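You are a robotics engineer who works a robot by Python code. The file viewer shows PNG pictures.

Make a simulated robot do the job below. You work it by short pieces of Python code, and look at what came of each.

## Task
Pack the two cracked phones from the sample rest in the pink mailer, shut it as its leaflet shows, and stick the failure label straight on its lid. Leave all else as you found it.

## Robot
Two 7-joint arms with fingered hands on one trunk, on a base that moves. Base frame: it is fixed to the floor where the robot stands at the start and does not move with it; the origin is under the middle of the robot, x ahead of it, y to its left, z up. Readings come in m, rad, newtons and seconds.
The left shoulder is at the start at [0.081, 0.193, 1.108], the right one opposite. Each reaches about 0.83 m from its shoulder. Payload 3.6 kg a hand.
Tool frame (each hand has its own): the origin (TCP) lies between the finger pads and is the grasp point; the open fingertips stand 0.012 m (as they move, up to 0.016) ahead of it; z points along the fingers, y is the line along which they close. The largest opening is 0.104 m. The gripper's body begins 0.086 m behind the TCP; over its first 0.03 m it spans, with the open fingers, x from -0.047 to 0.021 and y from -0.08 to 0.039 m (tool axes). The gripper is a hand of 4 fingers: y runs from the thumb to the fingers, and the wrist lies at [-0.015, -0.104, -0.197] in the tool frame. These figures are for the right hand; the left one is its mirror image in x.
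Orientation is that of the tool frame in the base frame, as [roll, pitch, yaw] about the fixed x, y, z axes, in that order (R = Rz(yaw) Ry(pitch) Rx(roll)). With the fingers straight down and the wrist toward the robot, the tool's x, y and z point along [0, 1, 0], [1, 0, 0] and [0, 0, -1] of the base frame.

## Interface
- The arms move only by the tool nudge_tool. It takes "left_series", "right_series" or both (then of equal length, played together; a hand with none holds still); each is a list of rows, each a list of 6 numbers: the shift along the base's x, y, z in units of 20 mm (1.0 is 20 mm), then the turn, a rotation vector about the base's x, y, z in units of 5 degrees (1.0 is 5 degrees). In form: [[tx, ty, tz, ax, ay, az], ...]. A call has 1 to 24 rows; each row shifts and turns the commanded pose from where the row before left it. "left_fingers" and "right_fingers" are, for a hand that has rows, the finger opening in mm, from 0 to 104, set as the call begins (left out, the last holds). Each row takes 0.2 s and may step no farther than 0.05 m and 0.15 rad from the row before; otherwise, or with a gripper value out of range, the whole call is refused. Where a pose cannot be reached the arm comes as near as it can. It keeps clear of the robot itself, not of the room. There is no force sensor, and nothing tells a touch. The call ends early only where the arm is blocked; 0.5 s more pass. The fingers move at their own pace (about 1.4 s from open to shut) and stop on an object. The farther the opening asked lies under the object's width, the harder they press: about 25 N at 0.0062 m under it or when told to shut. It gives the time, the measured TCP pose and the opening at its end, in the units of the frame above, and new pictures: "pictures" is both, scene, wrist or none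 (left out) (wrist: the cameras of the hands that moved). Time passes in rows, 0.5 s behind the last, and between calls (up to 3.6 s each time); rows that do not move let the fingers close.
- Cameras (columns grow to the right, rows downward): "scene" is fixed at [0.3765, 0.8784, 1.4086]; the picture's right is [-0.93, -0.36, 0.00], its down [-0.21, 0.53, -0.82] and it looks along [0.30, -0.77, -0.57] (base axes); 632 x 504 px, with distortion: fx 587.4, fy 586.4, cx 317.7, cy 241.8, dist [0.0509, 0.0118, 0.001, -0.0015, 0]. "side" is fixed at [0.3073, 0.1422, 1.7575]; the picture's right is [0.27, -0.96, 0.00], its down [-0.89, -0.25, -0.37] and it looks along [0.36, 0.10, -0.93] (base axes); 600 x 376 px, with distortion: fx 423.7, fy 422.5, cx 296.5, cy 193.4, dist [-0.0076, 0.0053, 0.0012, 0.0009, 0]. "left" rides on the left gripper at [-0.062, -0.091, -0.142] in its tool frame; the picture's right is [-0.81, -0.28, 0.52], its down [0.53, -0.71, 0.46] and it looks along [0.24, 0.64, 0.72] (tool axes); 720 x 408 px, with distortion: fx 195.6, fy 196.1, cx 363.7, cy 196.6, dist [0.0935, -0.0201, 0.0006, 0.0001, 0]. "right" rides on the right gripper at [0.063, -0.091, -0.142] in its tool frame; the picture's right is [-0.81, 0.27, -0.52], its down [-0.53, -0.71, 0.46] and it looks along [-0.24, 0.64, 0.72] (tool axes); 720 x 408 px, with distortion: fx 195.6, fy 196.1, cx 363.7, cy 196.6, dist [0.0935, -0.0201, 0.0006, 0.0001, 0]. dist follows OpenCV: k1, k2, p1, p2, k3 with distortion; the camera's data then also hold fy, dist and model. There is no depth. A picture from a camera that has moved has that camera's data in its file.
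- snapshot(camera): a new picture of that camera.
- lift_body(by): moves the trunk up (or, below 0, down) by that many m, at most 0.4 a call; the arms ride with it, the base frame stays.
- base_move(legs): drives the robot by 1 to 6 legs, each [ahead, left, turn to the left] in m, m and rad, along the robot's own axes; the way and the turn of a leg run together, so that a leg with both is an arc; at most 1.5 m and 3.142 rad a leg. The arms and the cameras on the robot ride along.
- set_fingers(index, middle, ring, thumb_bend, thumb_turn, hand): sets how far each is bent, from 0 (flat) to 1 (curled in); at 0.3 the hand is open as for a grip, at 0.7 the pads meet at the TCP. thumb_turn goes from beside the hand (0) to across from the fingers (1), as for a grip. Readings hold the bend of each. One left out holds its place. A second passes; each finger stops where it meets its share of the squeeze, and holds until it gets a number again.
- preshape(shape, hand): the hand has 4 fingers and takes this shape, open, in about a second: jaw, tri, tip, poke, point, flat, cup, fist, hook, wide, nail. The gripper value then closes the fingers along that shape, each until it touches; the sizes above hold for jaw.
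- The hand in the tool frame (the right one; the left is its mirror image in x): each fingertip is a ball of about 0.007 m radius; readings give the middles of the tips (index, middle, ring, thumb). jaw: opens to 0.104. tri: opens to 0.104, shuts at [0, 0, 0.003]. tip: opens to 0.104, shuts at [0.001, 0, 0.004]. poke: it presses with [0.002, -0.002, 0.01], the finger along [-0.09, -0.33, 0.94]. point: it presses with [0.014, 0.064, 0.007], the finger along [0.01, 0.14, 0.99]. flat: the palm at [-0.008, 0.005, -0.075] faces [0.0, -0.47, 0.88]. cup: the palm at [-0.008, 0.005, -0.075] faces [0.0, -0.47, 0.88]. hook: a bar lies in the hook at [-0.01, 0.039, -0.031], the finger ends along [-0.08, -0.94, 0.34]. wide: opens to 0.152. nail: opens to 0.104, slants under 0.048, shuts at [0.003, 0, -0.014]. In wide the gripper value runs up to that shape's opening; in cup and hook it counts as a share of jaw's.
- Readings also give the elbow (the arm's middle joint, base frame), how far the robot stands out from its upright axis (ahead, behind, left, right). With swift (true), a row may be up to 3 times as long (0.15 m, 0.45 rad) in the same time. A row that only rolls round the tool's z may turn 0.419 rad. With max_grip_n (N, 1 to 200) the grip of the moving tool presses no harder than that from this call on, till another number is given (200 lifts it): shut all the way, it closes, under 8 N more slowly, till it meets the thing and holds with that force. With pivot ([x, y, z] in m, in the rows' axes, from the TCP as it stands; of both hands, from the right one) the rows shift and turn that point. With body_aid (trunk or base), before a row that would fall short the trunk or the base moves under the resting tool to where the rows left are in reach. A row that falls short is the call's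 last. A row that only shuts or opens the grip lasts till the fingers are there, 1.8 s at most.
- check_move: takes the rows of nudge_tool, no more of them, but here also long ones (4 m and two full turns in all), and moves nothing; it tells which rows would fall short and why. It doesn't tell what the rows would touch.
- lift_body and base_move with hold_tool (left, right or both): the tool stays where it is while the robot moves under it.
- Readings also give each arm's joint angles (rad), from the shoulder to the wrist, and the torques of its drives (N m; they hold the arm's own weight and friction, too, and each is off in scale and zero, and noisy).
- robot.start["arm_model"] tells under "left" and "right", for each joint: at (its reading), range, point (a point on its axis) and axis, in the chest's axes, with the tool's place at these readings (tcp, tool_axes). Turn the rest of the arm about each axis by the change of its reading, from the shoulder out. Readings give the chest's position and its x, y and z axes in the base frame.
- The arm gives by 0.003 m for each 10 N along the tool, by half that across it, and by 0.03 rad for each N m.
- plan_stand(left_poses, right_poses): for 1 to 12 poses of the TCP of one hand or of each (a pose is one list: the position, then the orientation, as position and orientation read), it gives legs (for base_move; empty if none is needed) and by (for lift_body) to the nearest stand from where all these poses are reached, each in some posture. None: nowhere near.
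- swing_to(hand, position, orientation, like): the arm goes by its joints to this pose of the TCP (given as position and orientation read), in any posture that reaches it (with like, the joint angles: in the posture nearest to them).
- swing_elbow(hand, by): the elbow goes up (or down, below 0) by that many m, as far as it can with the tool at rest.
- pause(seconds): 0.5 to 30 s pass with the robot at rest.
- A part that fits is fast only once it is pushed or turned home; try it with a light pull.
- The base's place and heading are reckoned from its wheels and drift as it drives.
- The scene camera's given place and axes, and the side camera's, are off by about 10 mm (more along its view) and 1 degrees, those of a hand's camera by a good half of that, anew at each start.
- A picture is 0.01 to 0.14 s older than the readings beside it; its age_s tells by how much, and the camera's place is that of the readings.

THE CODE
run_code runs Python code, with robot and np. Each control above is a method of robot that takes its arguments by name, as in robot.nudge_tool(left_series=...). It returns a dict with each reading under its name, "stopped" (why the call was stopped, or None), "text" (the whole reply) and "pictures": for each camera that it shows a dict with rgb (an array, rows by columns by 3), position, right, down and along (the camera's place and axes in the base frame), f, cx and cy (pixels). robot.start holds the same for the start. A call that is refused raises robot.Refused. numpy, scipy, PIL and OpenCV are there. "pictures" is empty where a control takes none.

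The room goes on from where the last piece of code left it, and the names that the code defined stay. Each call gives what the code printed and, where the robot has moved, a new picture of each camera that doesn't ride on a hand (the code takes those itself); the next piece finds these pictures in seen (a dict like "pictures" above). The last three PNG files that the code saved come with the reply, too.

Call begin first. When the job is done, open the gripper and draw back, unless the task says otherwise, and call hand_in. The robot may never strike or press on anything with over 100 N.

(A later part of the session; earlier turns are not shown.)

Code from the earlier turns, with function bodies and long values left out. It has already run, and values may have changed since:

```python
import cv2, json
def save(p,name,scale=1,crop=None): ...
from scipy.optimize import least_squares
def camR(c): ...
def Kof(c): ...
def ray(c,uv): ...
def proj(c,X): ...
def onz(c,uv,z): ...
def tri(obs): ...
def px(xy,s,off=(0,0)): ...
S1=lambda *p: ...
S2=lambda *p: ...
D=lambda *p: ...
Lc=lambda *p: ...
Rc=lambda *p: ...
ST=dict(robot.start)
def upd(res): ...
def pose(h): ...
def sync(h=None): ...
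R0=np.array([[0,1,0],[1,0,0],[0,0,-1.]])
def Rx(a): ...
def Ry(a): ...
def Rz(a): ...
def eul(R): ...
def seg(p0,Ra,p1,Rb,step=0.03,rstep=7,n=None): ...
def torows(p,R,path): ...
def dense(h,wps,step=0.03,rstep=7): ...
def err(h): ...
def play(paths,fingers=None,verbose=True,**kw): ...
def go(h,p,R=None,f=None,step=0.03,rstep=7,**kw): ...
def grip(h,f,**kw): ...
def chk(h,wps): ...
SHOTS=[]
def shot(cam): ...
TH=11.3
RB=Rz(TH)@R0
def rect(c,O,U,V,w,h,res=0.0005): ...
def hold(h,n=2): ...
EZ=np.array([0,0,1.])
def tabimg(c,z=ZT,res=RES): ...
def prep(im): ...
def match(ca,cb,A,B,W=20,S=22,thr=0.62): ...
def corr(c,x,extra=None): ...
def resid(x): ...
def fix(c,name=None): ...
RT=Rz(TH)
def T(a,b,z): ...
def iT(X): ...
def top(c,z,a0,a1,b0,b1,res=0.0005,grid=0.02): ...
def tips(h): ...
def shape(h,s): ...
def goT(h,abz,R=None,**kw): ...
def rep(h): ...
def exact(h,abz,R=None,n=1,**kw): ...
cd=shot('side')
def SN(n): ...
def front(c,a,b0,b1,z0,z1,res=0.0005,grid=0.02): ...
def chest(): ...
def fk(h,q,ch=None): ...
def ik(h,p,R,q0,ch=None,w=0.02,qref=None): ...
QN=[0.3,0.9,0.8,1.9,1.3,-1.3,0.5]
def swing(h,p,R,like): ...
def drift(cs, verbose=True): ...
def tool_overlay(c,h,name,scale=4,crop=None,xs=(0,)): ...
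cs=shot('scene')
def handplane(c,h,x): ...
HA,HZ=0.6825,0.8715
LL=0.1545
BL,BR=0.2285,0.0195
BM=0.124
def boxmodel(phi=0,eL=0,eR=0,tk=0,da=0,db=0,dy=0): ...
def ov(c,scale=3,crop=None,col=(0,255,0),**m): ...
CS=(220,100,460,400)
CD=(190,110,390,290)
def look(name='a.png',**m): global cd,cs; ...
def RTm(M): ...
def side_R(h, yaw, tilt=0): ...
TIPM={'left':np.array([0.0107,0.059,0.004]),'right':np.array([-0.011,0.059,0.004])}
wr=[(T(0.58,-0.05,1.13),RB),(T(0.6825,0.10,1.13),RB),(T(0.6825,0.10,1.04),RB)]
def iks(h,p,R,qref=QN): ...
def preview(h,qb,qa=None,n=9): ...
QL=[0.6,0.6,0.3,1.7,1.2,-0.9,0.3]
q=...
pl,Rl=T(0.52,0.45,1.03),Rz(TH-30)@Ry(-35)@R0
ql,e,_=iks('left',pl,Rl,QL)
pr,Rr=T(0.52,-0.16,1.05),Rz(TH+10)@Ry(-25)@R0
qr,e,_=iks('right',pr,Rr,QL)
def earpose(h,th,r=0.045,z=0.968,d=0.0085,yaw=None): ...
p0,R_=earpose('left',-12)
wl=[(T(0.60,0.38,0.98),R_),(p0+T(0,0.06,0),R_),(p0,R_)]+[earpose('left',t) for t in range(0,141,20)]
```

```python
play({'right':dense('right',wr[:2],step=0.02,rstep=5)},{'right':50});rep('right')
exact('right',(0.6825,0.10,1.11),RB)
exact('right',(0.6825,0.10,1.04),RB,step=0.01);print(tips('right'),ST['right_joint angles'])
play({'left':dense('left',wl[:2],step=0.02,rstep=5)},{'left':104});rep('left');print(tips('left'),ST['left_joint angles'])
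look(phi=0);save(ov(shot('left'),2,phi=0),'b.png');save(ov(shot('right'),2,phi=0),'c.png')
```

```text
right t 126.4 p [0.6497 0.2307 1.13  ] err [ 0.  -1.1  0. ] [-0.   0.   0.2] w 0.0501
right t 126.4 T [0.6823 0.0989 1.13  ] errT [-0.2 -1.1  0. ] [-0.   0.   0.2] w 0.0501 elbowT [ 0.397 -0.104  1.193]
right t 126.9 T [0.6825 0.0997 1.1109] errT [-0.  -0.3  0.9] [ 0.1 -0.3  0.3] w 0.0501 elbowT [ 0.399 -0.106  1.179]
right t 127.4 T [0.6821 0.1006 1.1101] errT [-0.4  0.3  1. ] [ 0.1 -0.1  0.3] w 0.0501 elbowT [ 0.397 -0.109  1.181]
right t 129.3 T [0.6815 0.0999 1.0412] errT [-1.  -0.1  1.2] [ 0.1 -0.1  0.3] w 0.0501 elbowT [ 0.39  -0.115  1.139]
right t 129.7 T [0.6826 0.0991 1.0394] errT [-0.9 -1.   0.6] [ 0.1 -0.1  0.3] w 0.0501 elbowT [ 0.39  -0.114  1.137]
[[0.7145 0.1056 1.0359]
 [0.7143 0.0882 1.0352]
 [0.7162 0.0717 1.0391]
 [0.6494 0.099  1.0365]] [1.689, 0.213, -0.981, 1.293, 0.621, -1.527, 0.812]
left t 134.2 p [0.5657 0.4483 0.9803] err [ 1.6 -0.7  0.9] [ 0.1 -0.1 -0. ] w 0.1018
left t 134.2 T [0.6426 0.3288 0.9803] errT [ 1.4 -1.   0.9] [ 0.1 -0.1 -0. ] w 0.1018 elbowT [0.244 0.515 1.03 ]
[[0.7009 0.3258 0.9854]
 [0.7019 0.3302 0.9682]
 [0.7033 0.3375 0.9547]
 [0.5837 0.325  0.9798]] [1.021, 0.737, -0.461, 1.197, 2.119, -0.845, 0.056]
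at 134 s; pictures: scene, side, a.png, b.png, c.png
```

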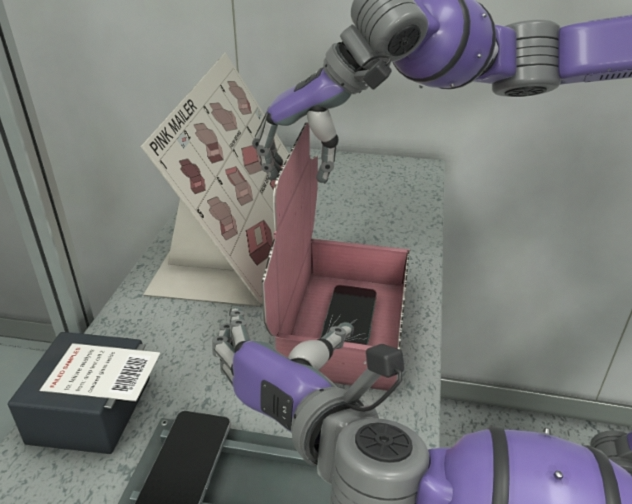

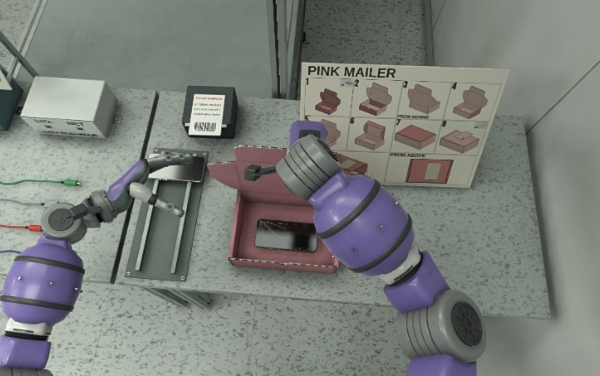

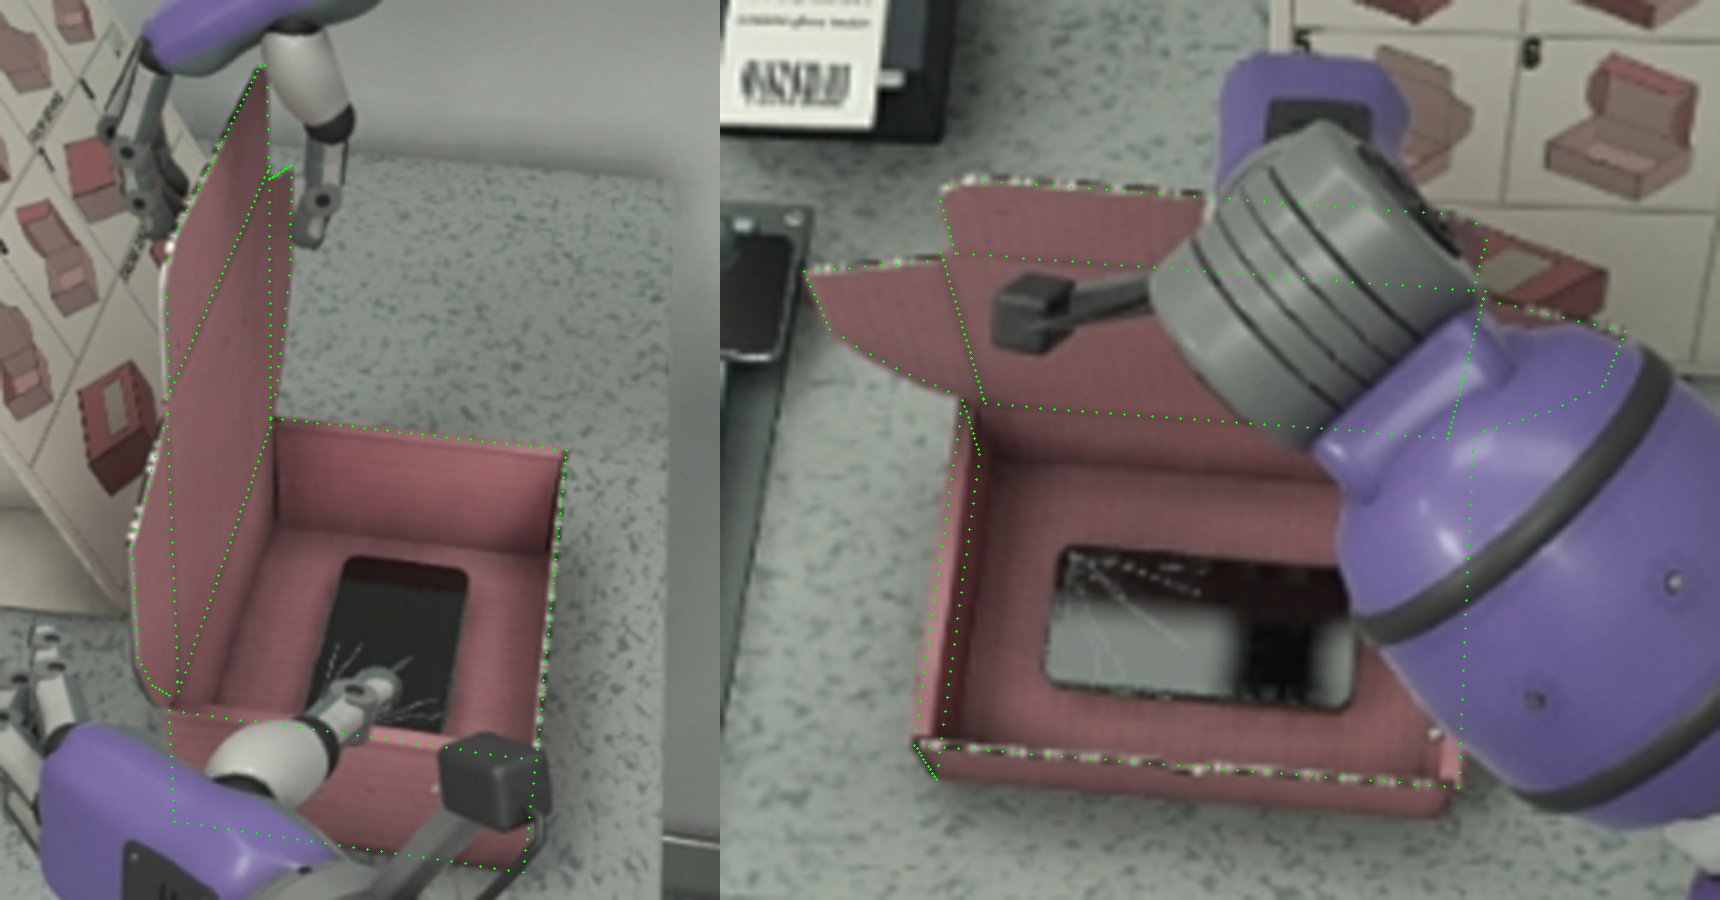

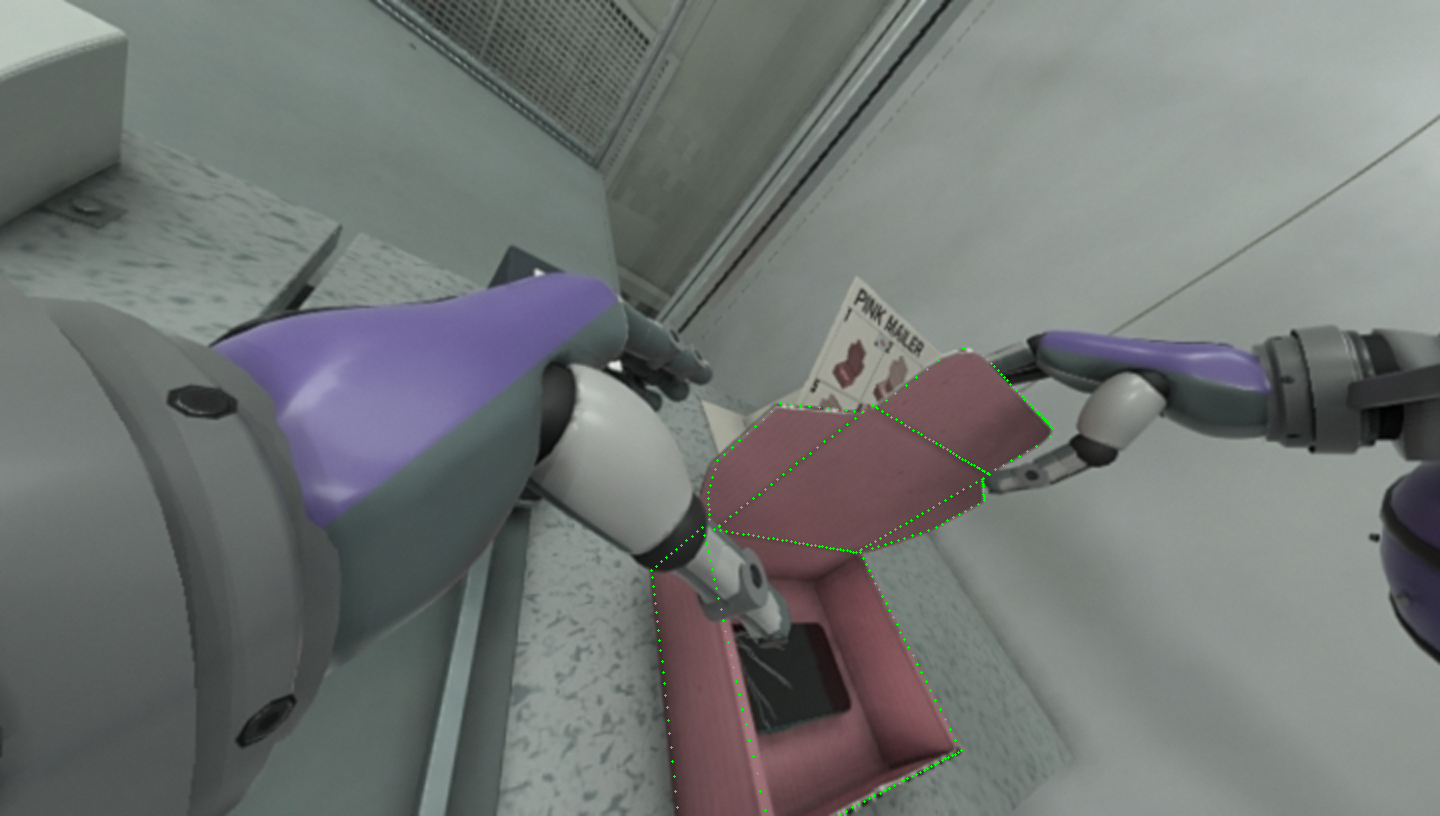

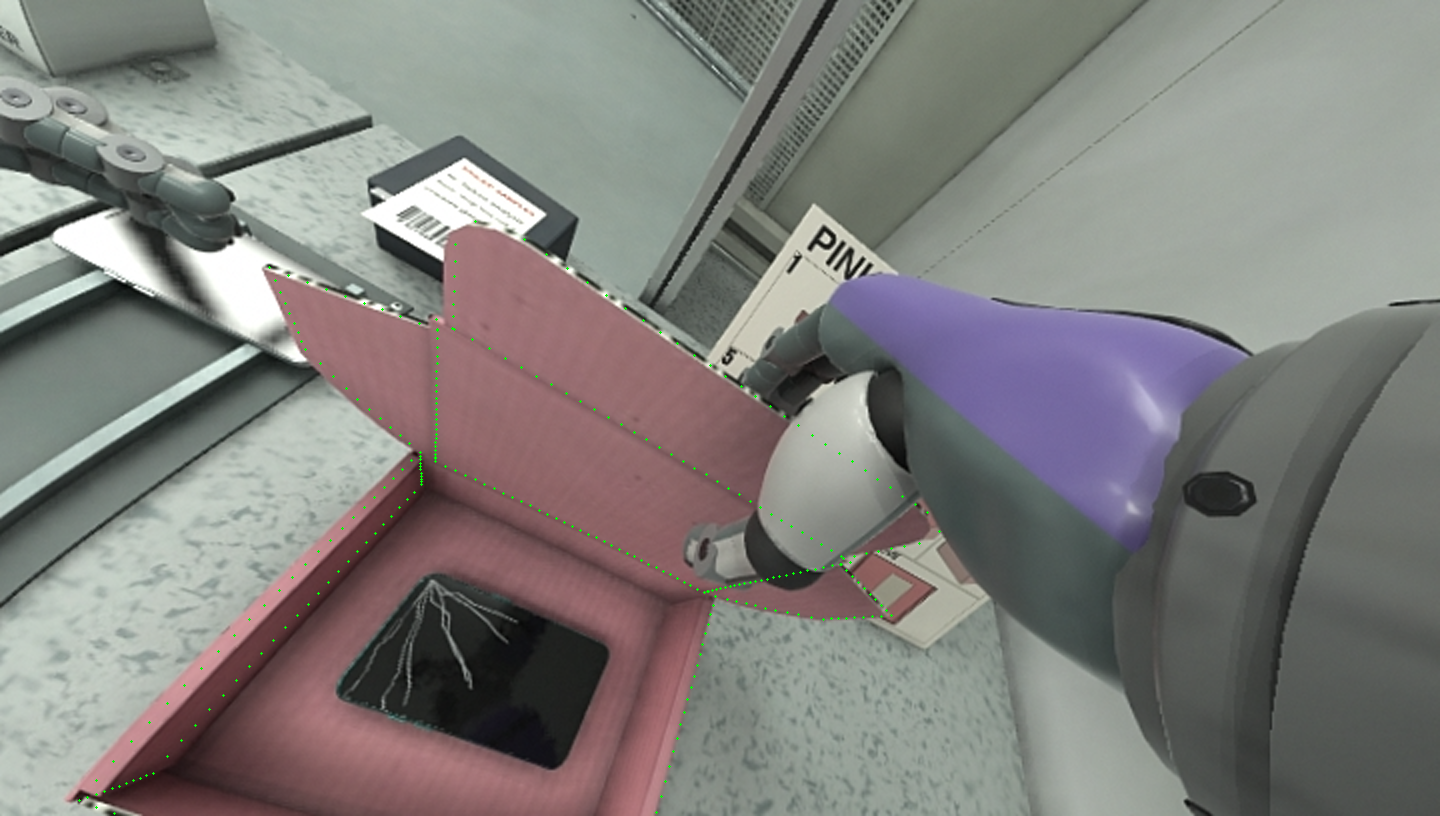

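```python
grip('right',0,max_grip_n=10);hold('right',2);print(tips('right'))
go('left',*earpose('left',-12),step=0.012)
play({'left':[earpose('left',t) for t in np.arange(-8,51,4.0)]});print(tips('left'))
look(eL=48);save(ov(shot('right'),2,eL=48),'b.png')
```

```text
right t 136.7 p [0.6501 0.231  1.0391] err [-0.5 -1.1  0.3] [ 0.1 -0.1  0.3] w 0.0015
[[0.687  0.1054 1.0351]
 [0.6867 0.0888 1.0353]
 [0.6859 0.0712 1.0378]
 [0.6723 0.0994 1.0364]]
left t 138.7 p [0.5782 0.3895 0.9777] err [ 2.3 -0.7 -1.7] [ 0.1 -0.  -0.1] w 0.1018
left t 142.2 p [0.5347 0.3731 0.9783] err [ 1.3  1.4 -1.1] [-0.2 -0.1  0.3] w 0.1013
[[0.6497 0.2606 0.9823]
 [0.6565 0.2668 0.9662]
 [0.6574 0.2742 0.9527]
 [0.539  0.253  0.9778]]
at 142 s; pictures: scene, side, a.png, b.png
```

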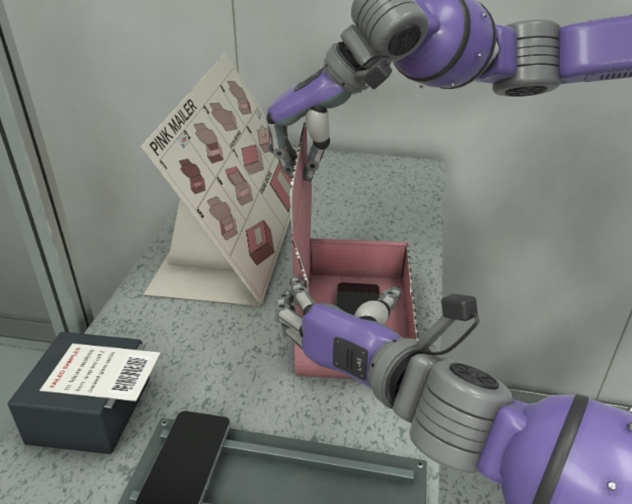

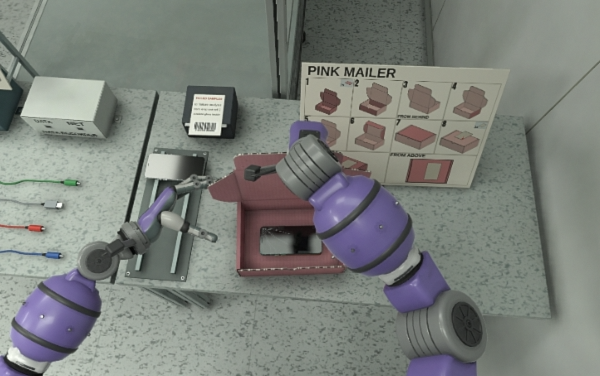

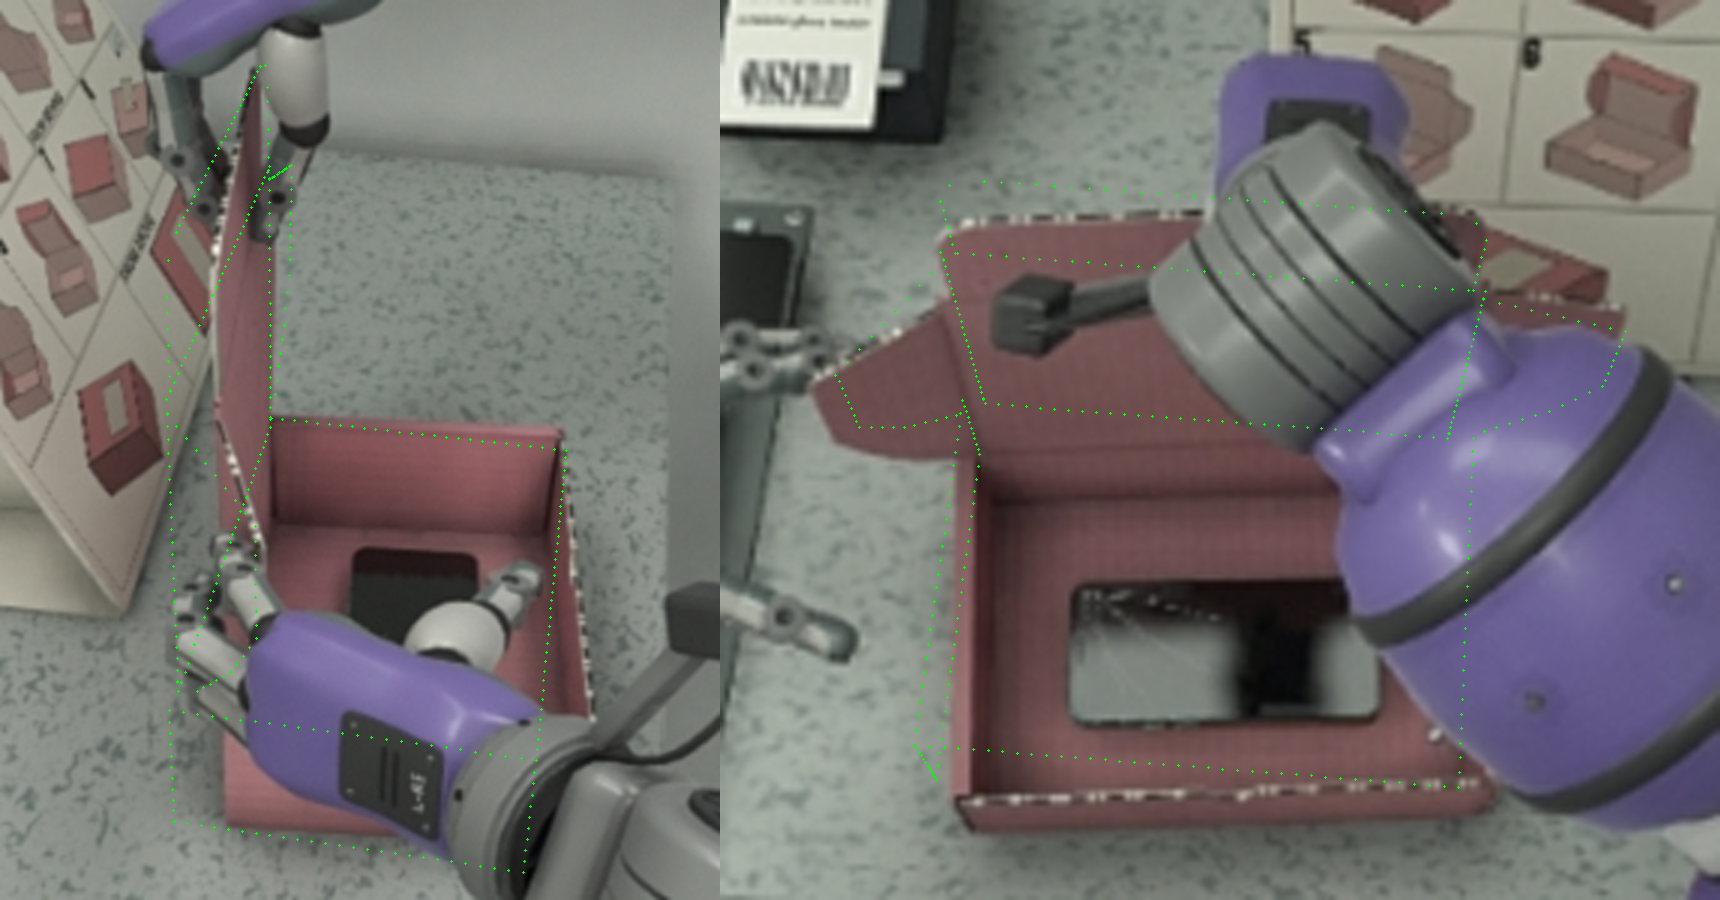

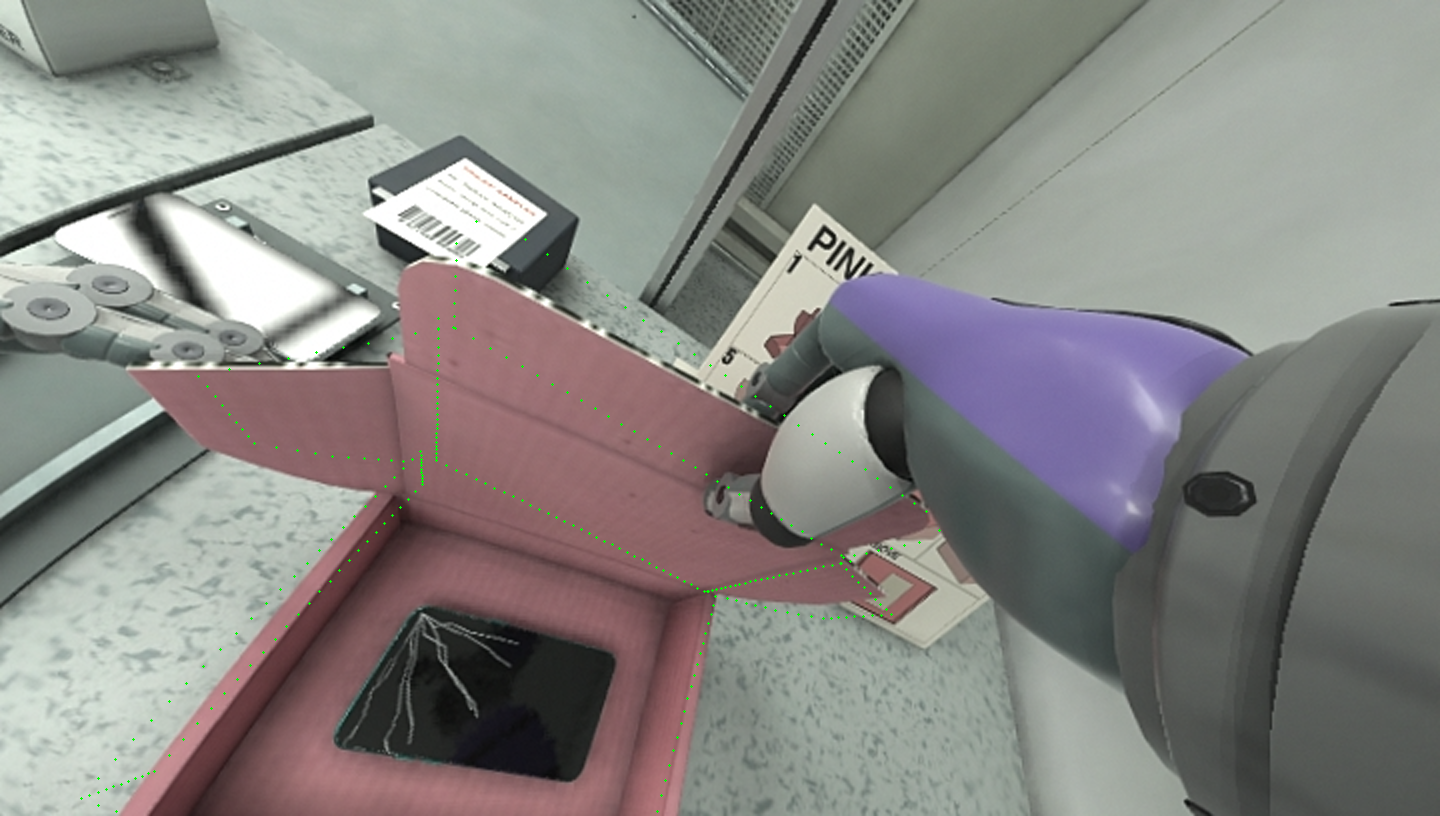

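```python
def boxpose(obs):
    # obs: list of (cam, key, index, uv)
    pass
def fitm(obs,free,**m):
    def f(x):
        mm=dict(m);mm.update({k:(v/1000 if k in('da','db') else v) for k,v in zip(free,x)});B=boxmodel(**mm)
        return np.concatenate([proj(fix(c),RT@B[k][i])[0]-uv for c,k,i,uv in obs])
    s=least_squares(f,[m.get(k,0)*(1000 if k in('da','db') else 1) for k in free]);mm=dict(m);mm.update({k:round(float(v/1000 if k in('da','db') else v),4) for k,v in zip(free,s.x)})
    print(mm,'res',np.round(s.fun,1));return mm
def os_(k,i,x,y): return (cs,k,i,px((x,y),3,CS[:2]))
def od_(k,i,x,y): return (cd,k,i,px((x-720,y),5,CD[:2]))
cr=SHOTS[-1]
m1=fitm([os_('rim',2,560,428),os_('rim',3,272,418),os_('low',1,226,822),od_('rim',1,953,797),od_('eL',4,810,384),(cr,'eL',4,px((130,367),2)),(cr,'lid',1,px((389,354),2)),(cr,'eR',4,px((884,594),2))],['da','db','dy','eL','phi'])
play({'left':[earpose('left',t) for t in np.arange(44,-1,-4.0)]});print(tips('left'))
look(**m1);cr=shot('right');save(ov(cr,2,**m1),'b.png')
```

```text
{'da': -0.0104, 'db': -0.0091, 'dy': 6.6563, 'eL': 22.0377, 'phi': -1.0268} res [ 0.4  0.9 -2.  -0.  -0.   1.8 -0.2  1.  -1.3  0.2 -0.7 -0.4  1.3  0.3  2.5  0.3]
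left t 145.0 p [0.5667 0.3902 0.9786] err [ 0.4 -0.9 -0.8] [-0.5 -0.  -0.1] w 0.1013
[[0.6906 0.2693 0.984 ]
 [0.6914 0.2729 0.9664]
 [0.6929 0.28   0.9528]
 [0.5733 0.2679 0.9782]]
at 145 s; pictures: scene, side, a.png, b.png
```

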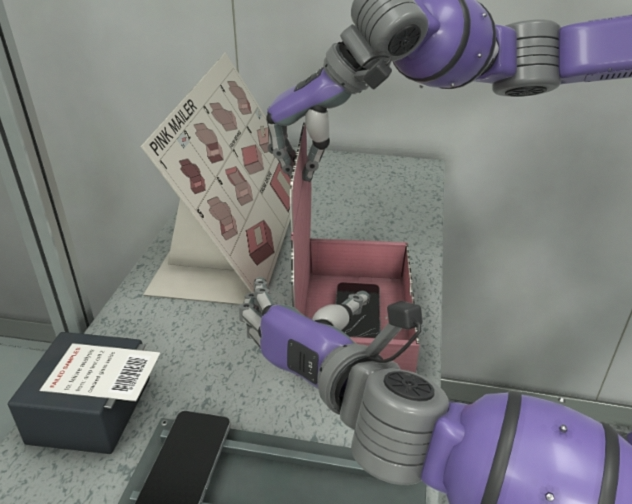

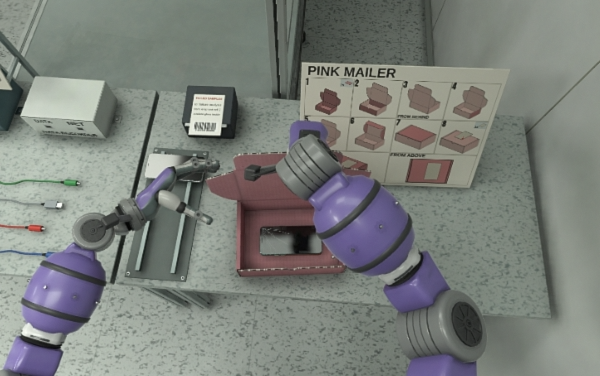

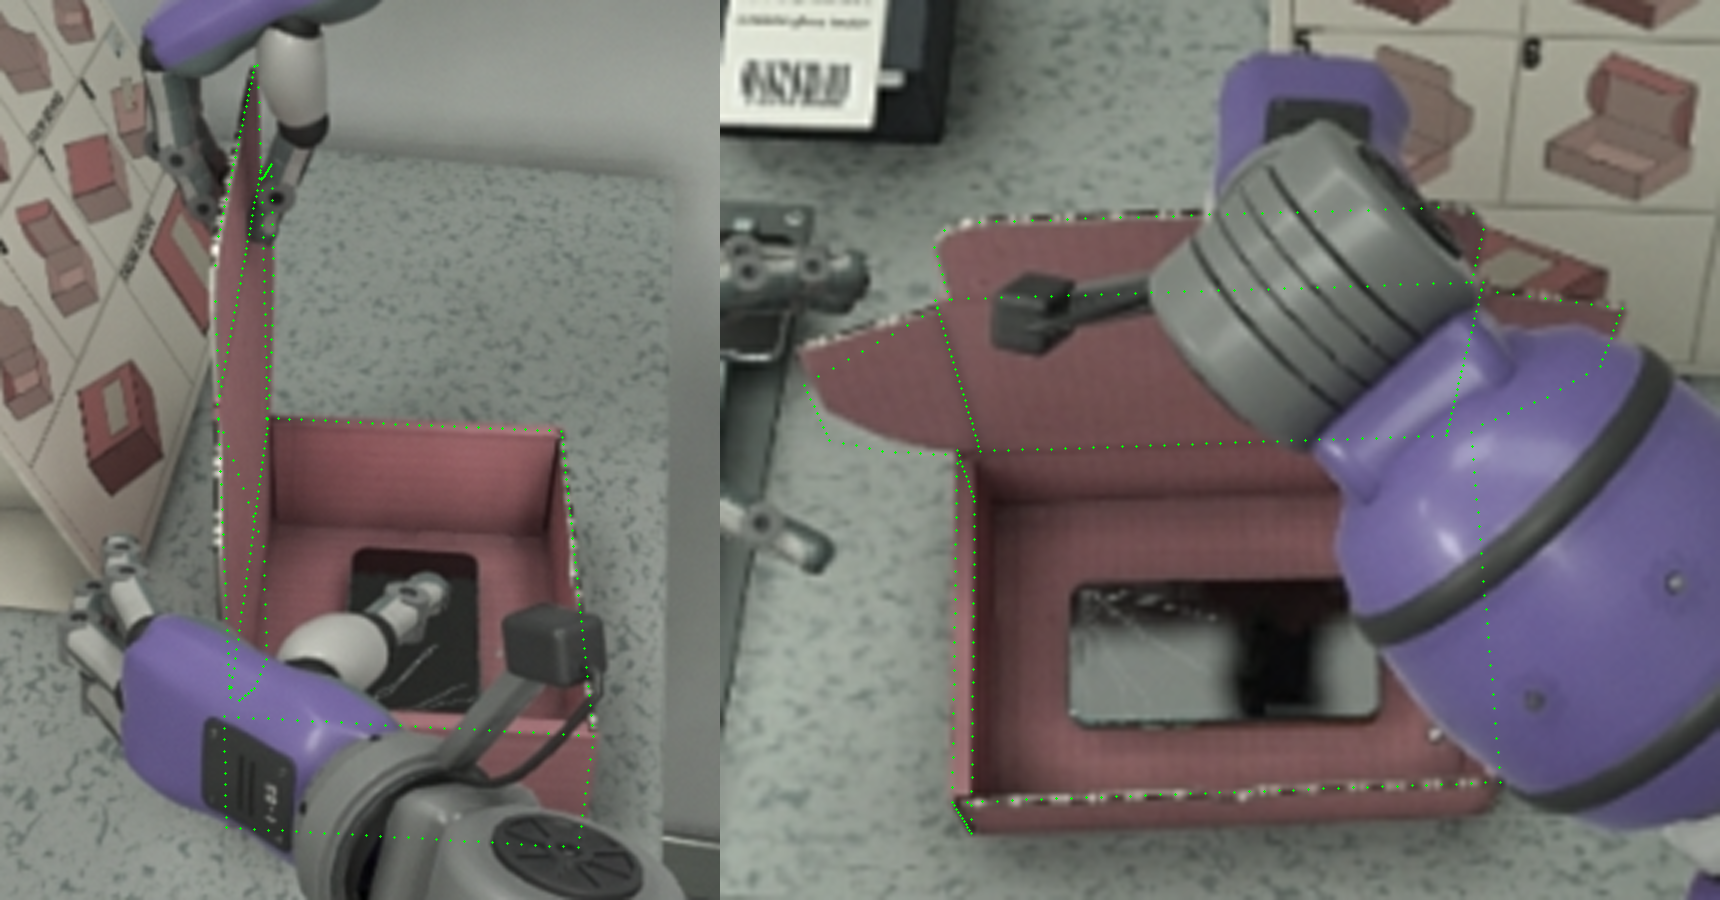

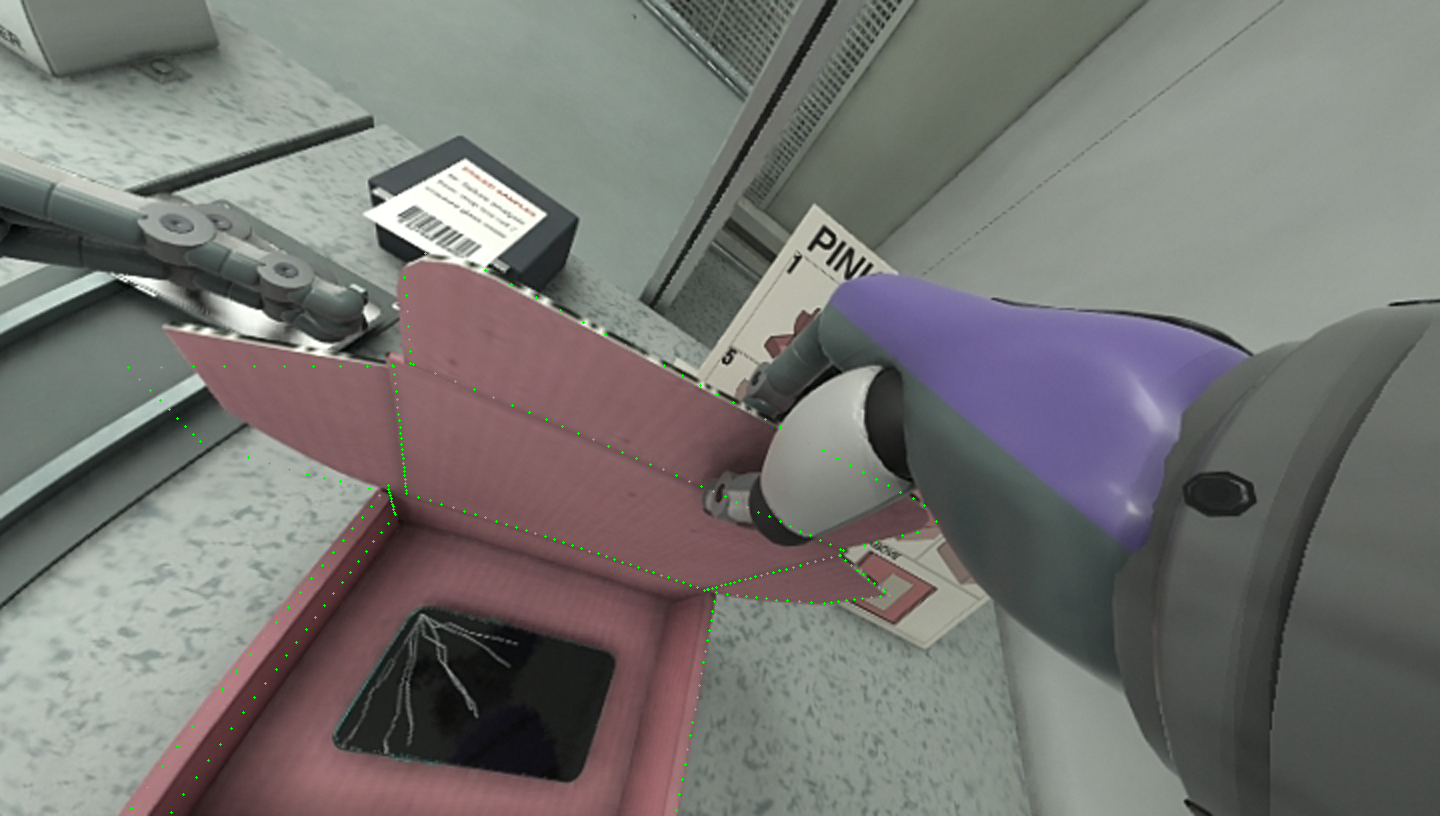

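```python
BX=dict(da=-0.0104,db=-0.0095,dy=6.66)
def Bp(p):
    C=np.array([0.6045,BM,0]);return RT@(Rz(BX['dy'])@(np.array(p,float)-C)+C+[BX['da'],BX['db'],0])
def iB(X):
    C=np.array([0.6045,BM,0]);return (iT(X)-C-[BX['da'],BX['db'],0])@Rz(BX['dy'])+C
def Br(R): return Rz(BX['dy'])@R
def tipsB(h):
    p,R=pose(h);return iB(p+np.array(ST[h+'_fingertips'])@R.T)
def earpose(h,th,r=0.045,z=0.968,d=0.0085,yaw=None):
    sg=1 if h=='left' else -1;t=np.radians(th)
    u=np.array([-np.sin(t),sg*np.cos(t),0]);n=np.array([np.cos(t),sg*np.sin(t),0])
    C=np.array([HA,BL if h=='left' else BR,z])+r*u+d*n
    R=Br(side_R(h,sg*(-88+0.08*max(th,0)) if yaw is None else yaw,8))
    return Bp(C)-R@TIPM[h],R
grip('right',30,verbose=False)
print(chk('right',[(Bp((0.684,0.205,1.04)),Br(RB))]))
go('right',Bp((0.684,0.205,1.04)),Br(RB),step=0.012);print(tipsB('right'))
look(eL=7,**BX);cr=shot('right');save(ov(cr,2,eL=7,**BX),'b.png')
```

```text
every row is in reach
right fingertips at the last pose, as now bent (base frame): [[0.63, 0.342, 1.037], [0.635, 0.326, 1.037], [0.64, 0.31, 1.041], [0.589, 0.322, 1.038]]
right t 149.0 p [0.6111 0.33   1.0404] err [ 0.3 -0.3  0.4] [ 0.   0.2 -0.1] w 0.0277
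[[0.7063 0.2117 1.0366]
 [0.7064 0.1932 1.0364]
 [0.706  0.1779 1.04  ]
 [0.6613 0.204  1.0373]]
at 149 s; pictures: scene, side, a.png, b.png
```

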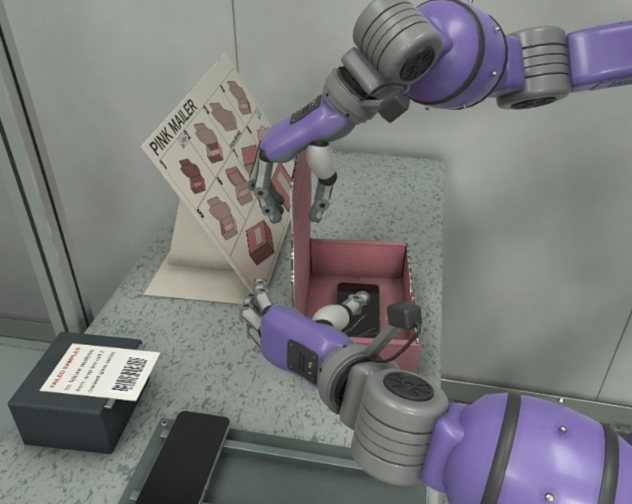

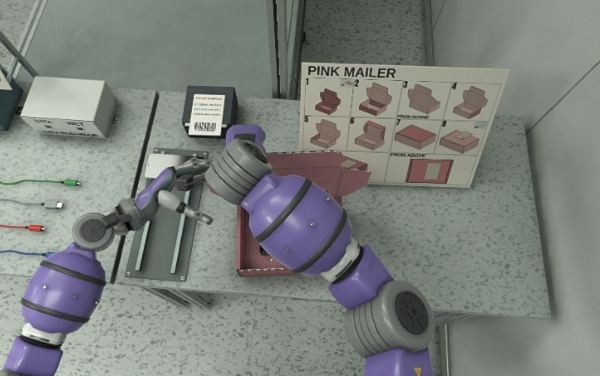

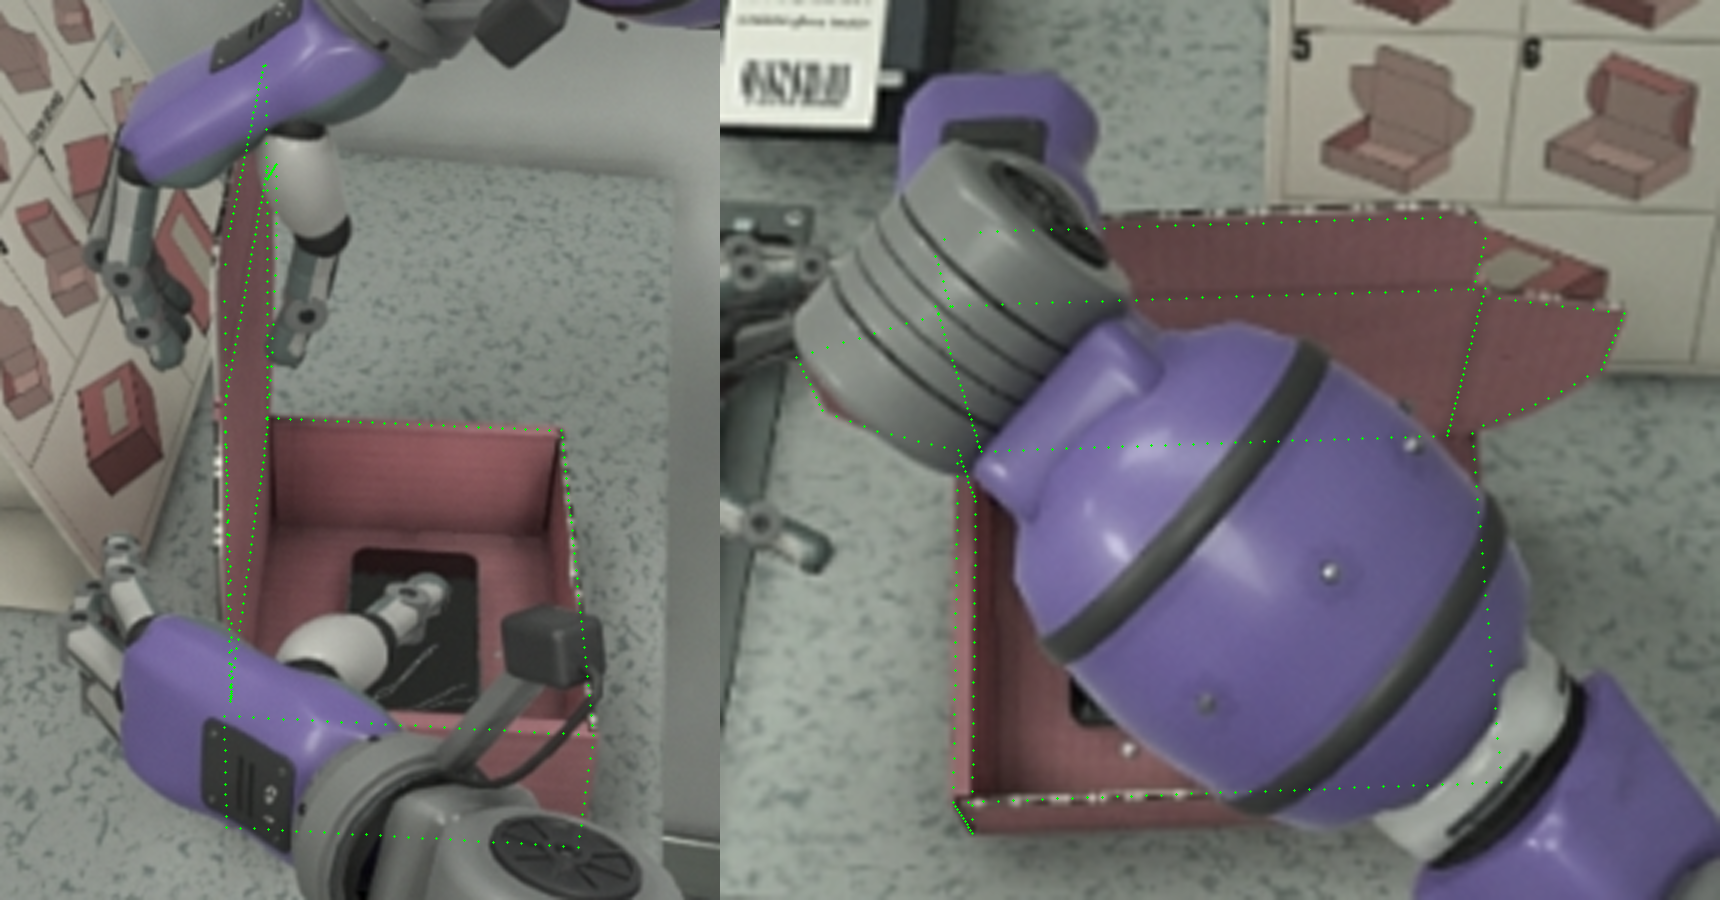

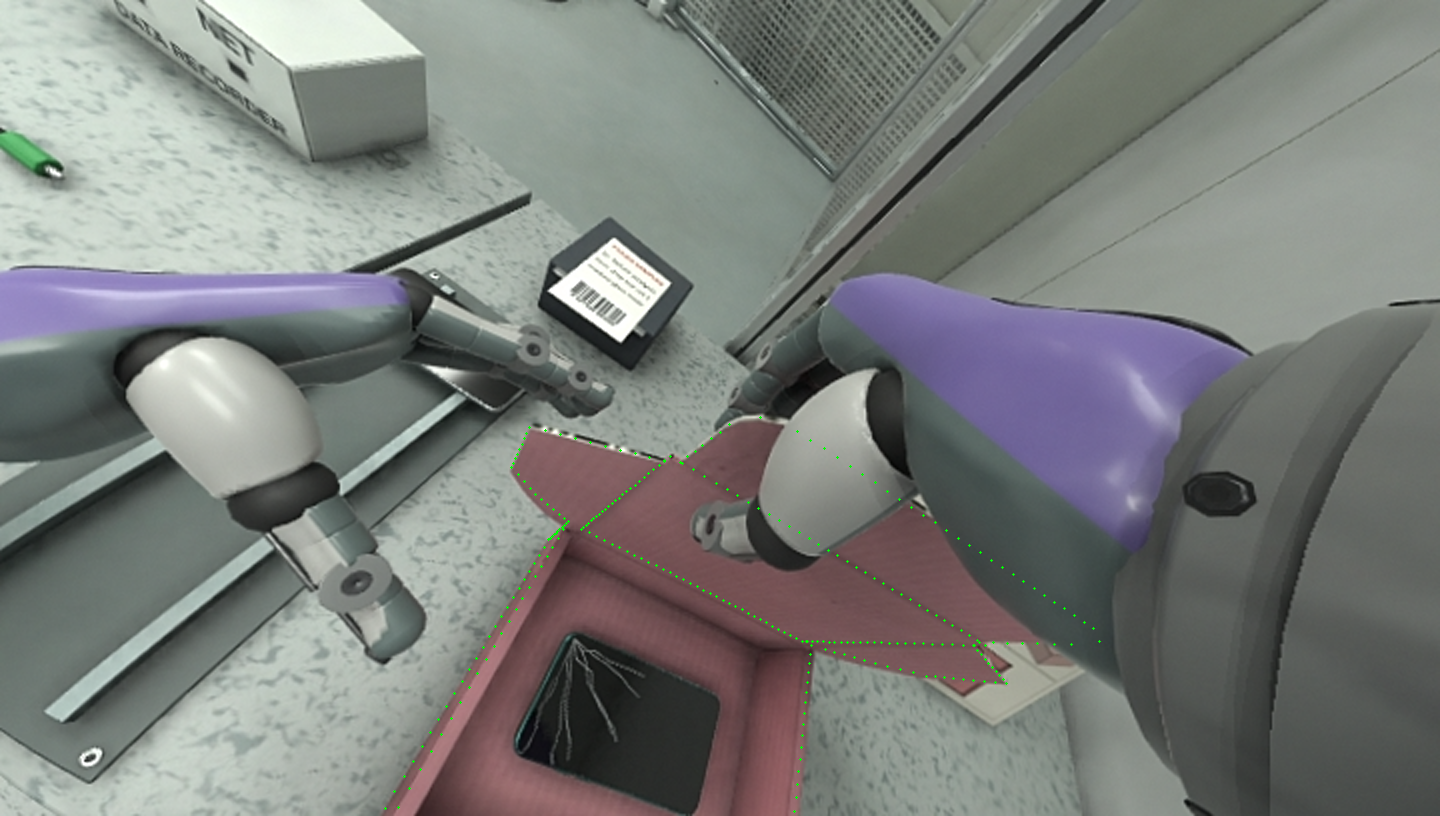

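```python
go('right',Bp((0.687,0.207,1.038)),Br(RB),verbose=False)
grip('right',0,max_grip_n=16);hold('right',2);print(tipsB('right'))
go('left',*earpose('left',-4,r=0.048),step=0.008)
play({'left':[earpose('left',t,r=0.048) for t in np.arange(0,61,4.0)]});print(tipsB('left'))
look(eL=60,**BX);cr=shot('right');save(ov(cr,2,eL=60,**BX),'b.png')
```

```text
right t 151.5 p [0.6132 0.3331 1.0377] err [ 0.2  0.  -0.3] [-0.1  0.1  0. ] w 0.0001
[[0.6904 0.2114 1.0337]
 [0.6912 0.1954 1.0338]
 [0.6915 0.18   1.0367]
 [0.6781 0.2066 1.0344]]
left t 153.5 p [0.5436 0.3834 0.9786] err [ 1.1  0.4 -0.6] [-0.  -0.   0.2] w 0.1013
left t 157.1 p [0.5026 0.3489 0.9776] err [ 0.3  0.9 -1.6] [-0.1 -0.1  0.1] w 0.1014
[[0.6369 0.2559 0.9831]
 [0.6459 0.2612 0.9656]
 [0.647  0.2669 0.9513]
 [0.5285 0.2472 0.9774]]
at 157 s; pictures: scene, side, a.png, b.png
```

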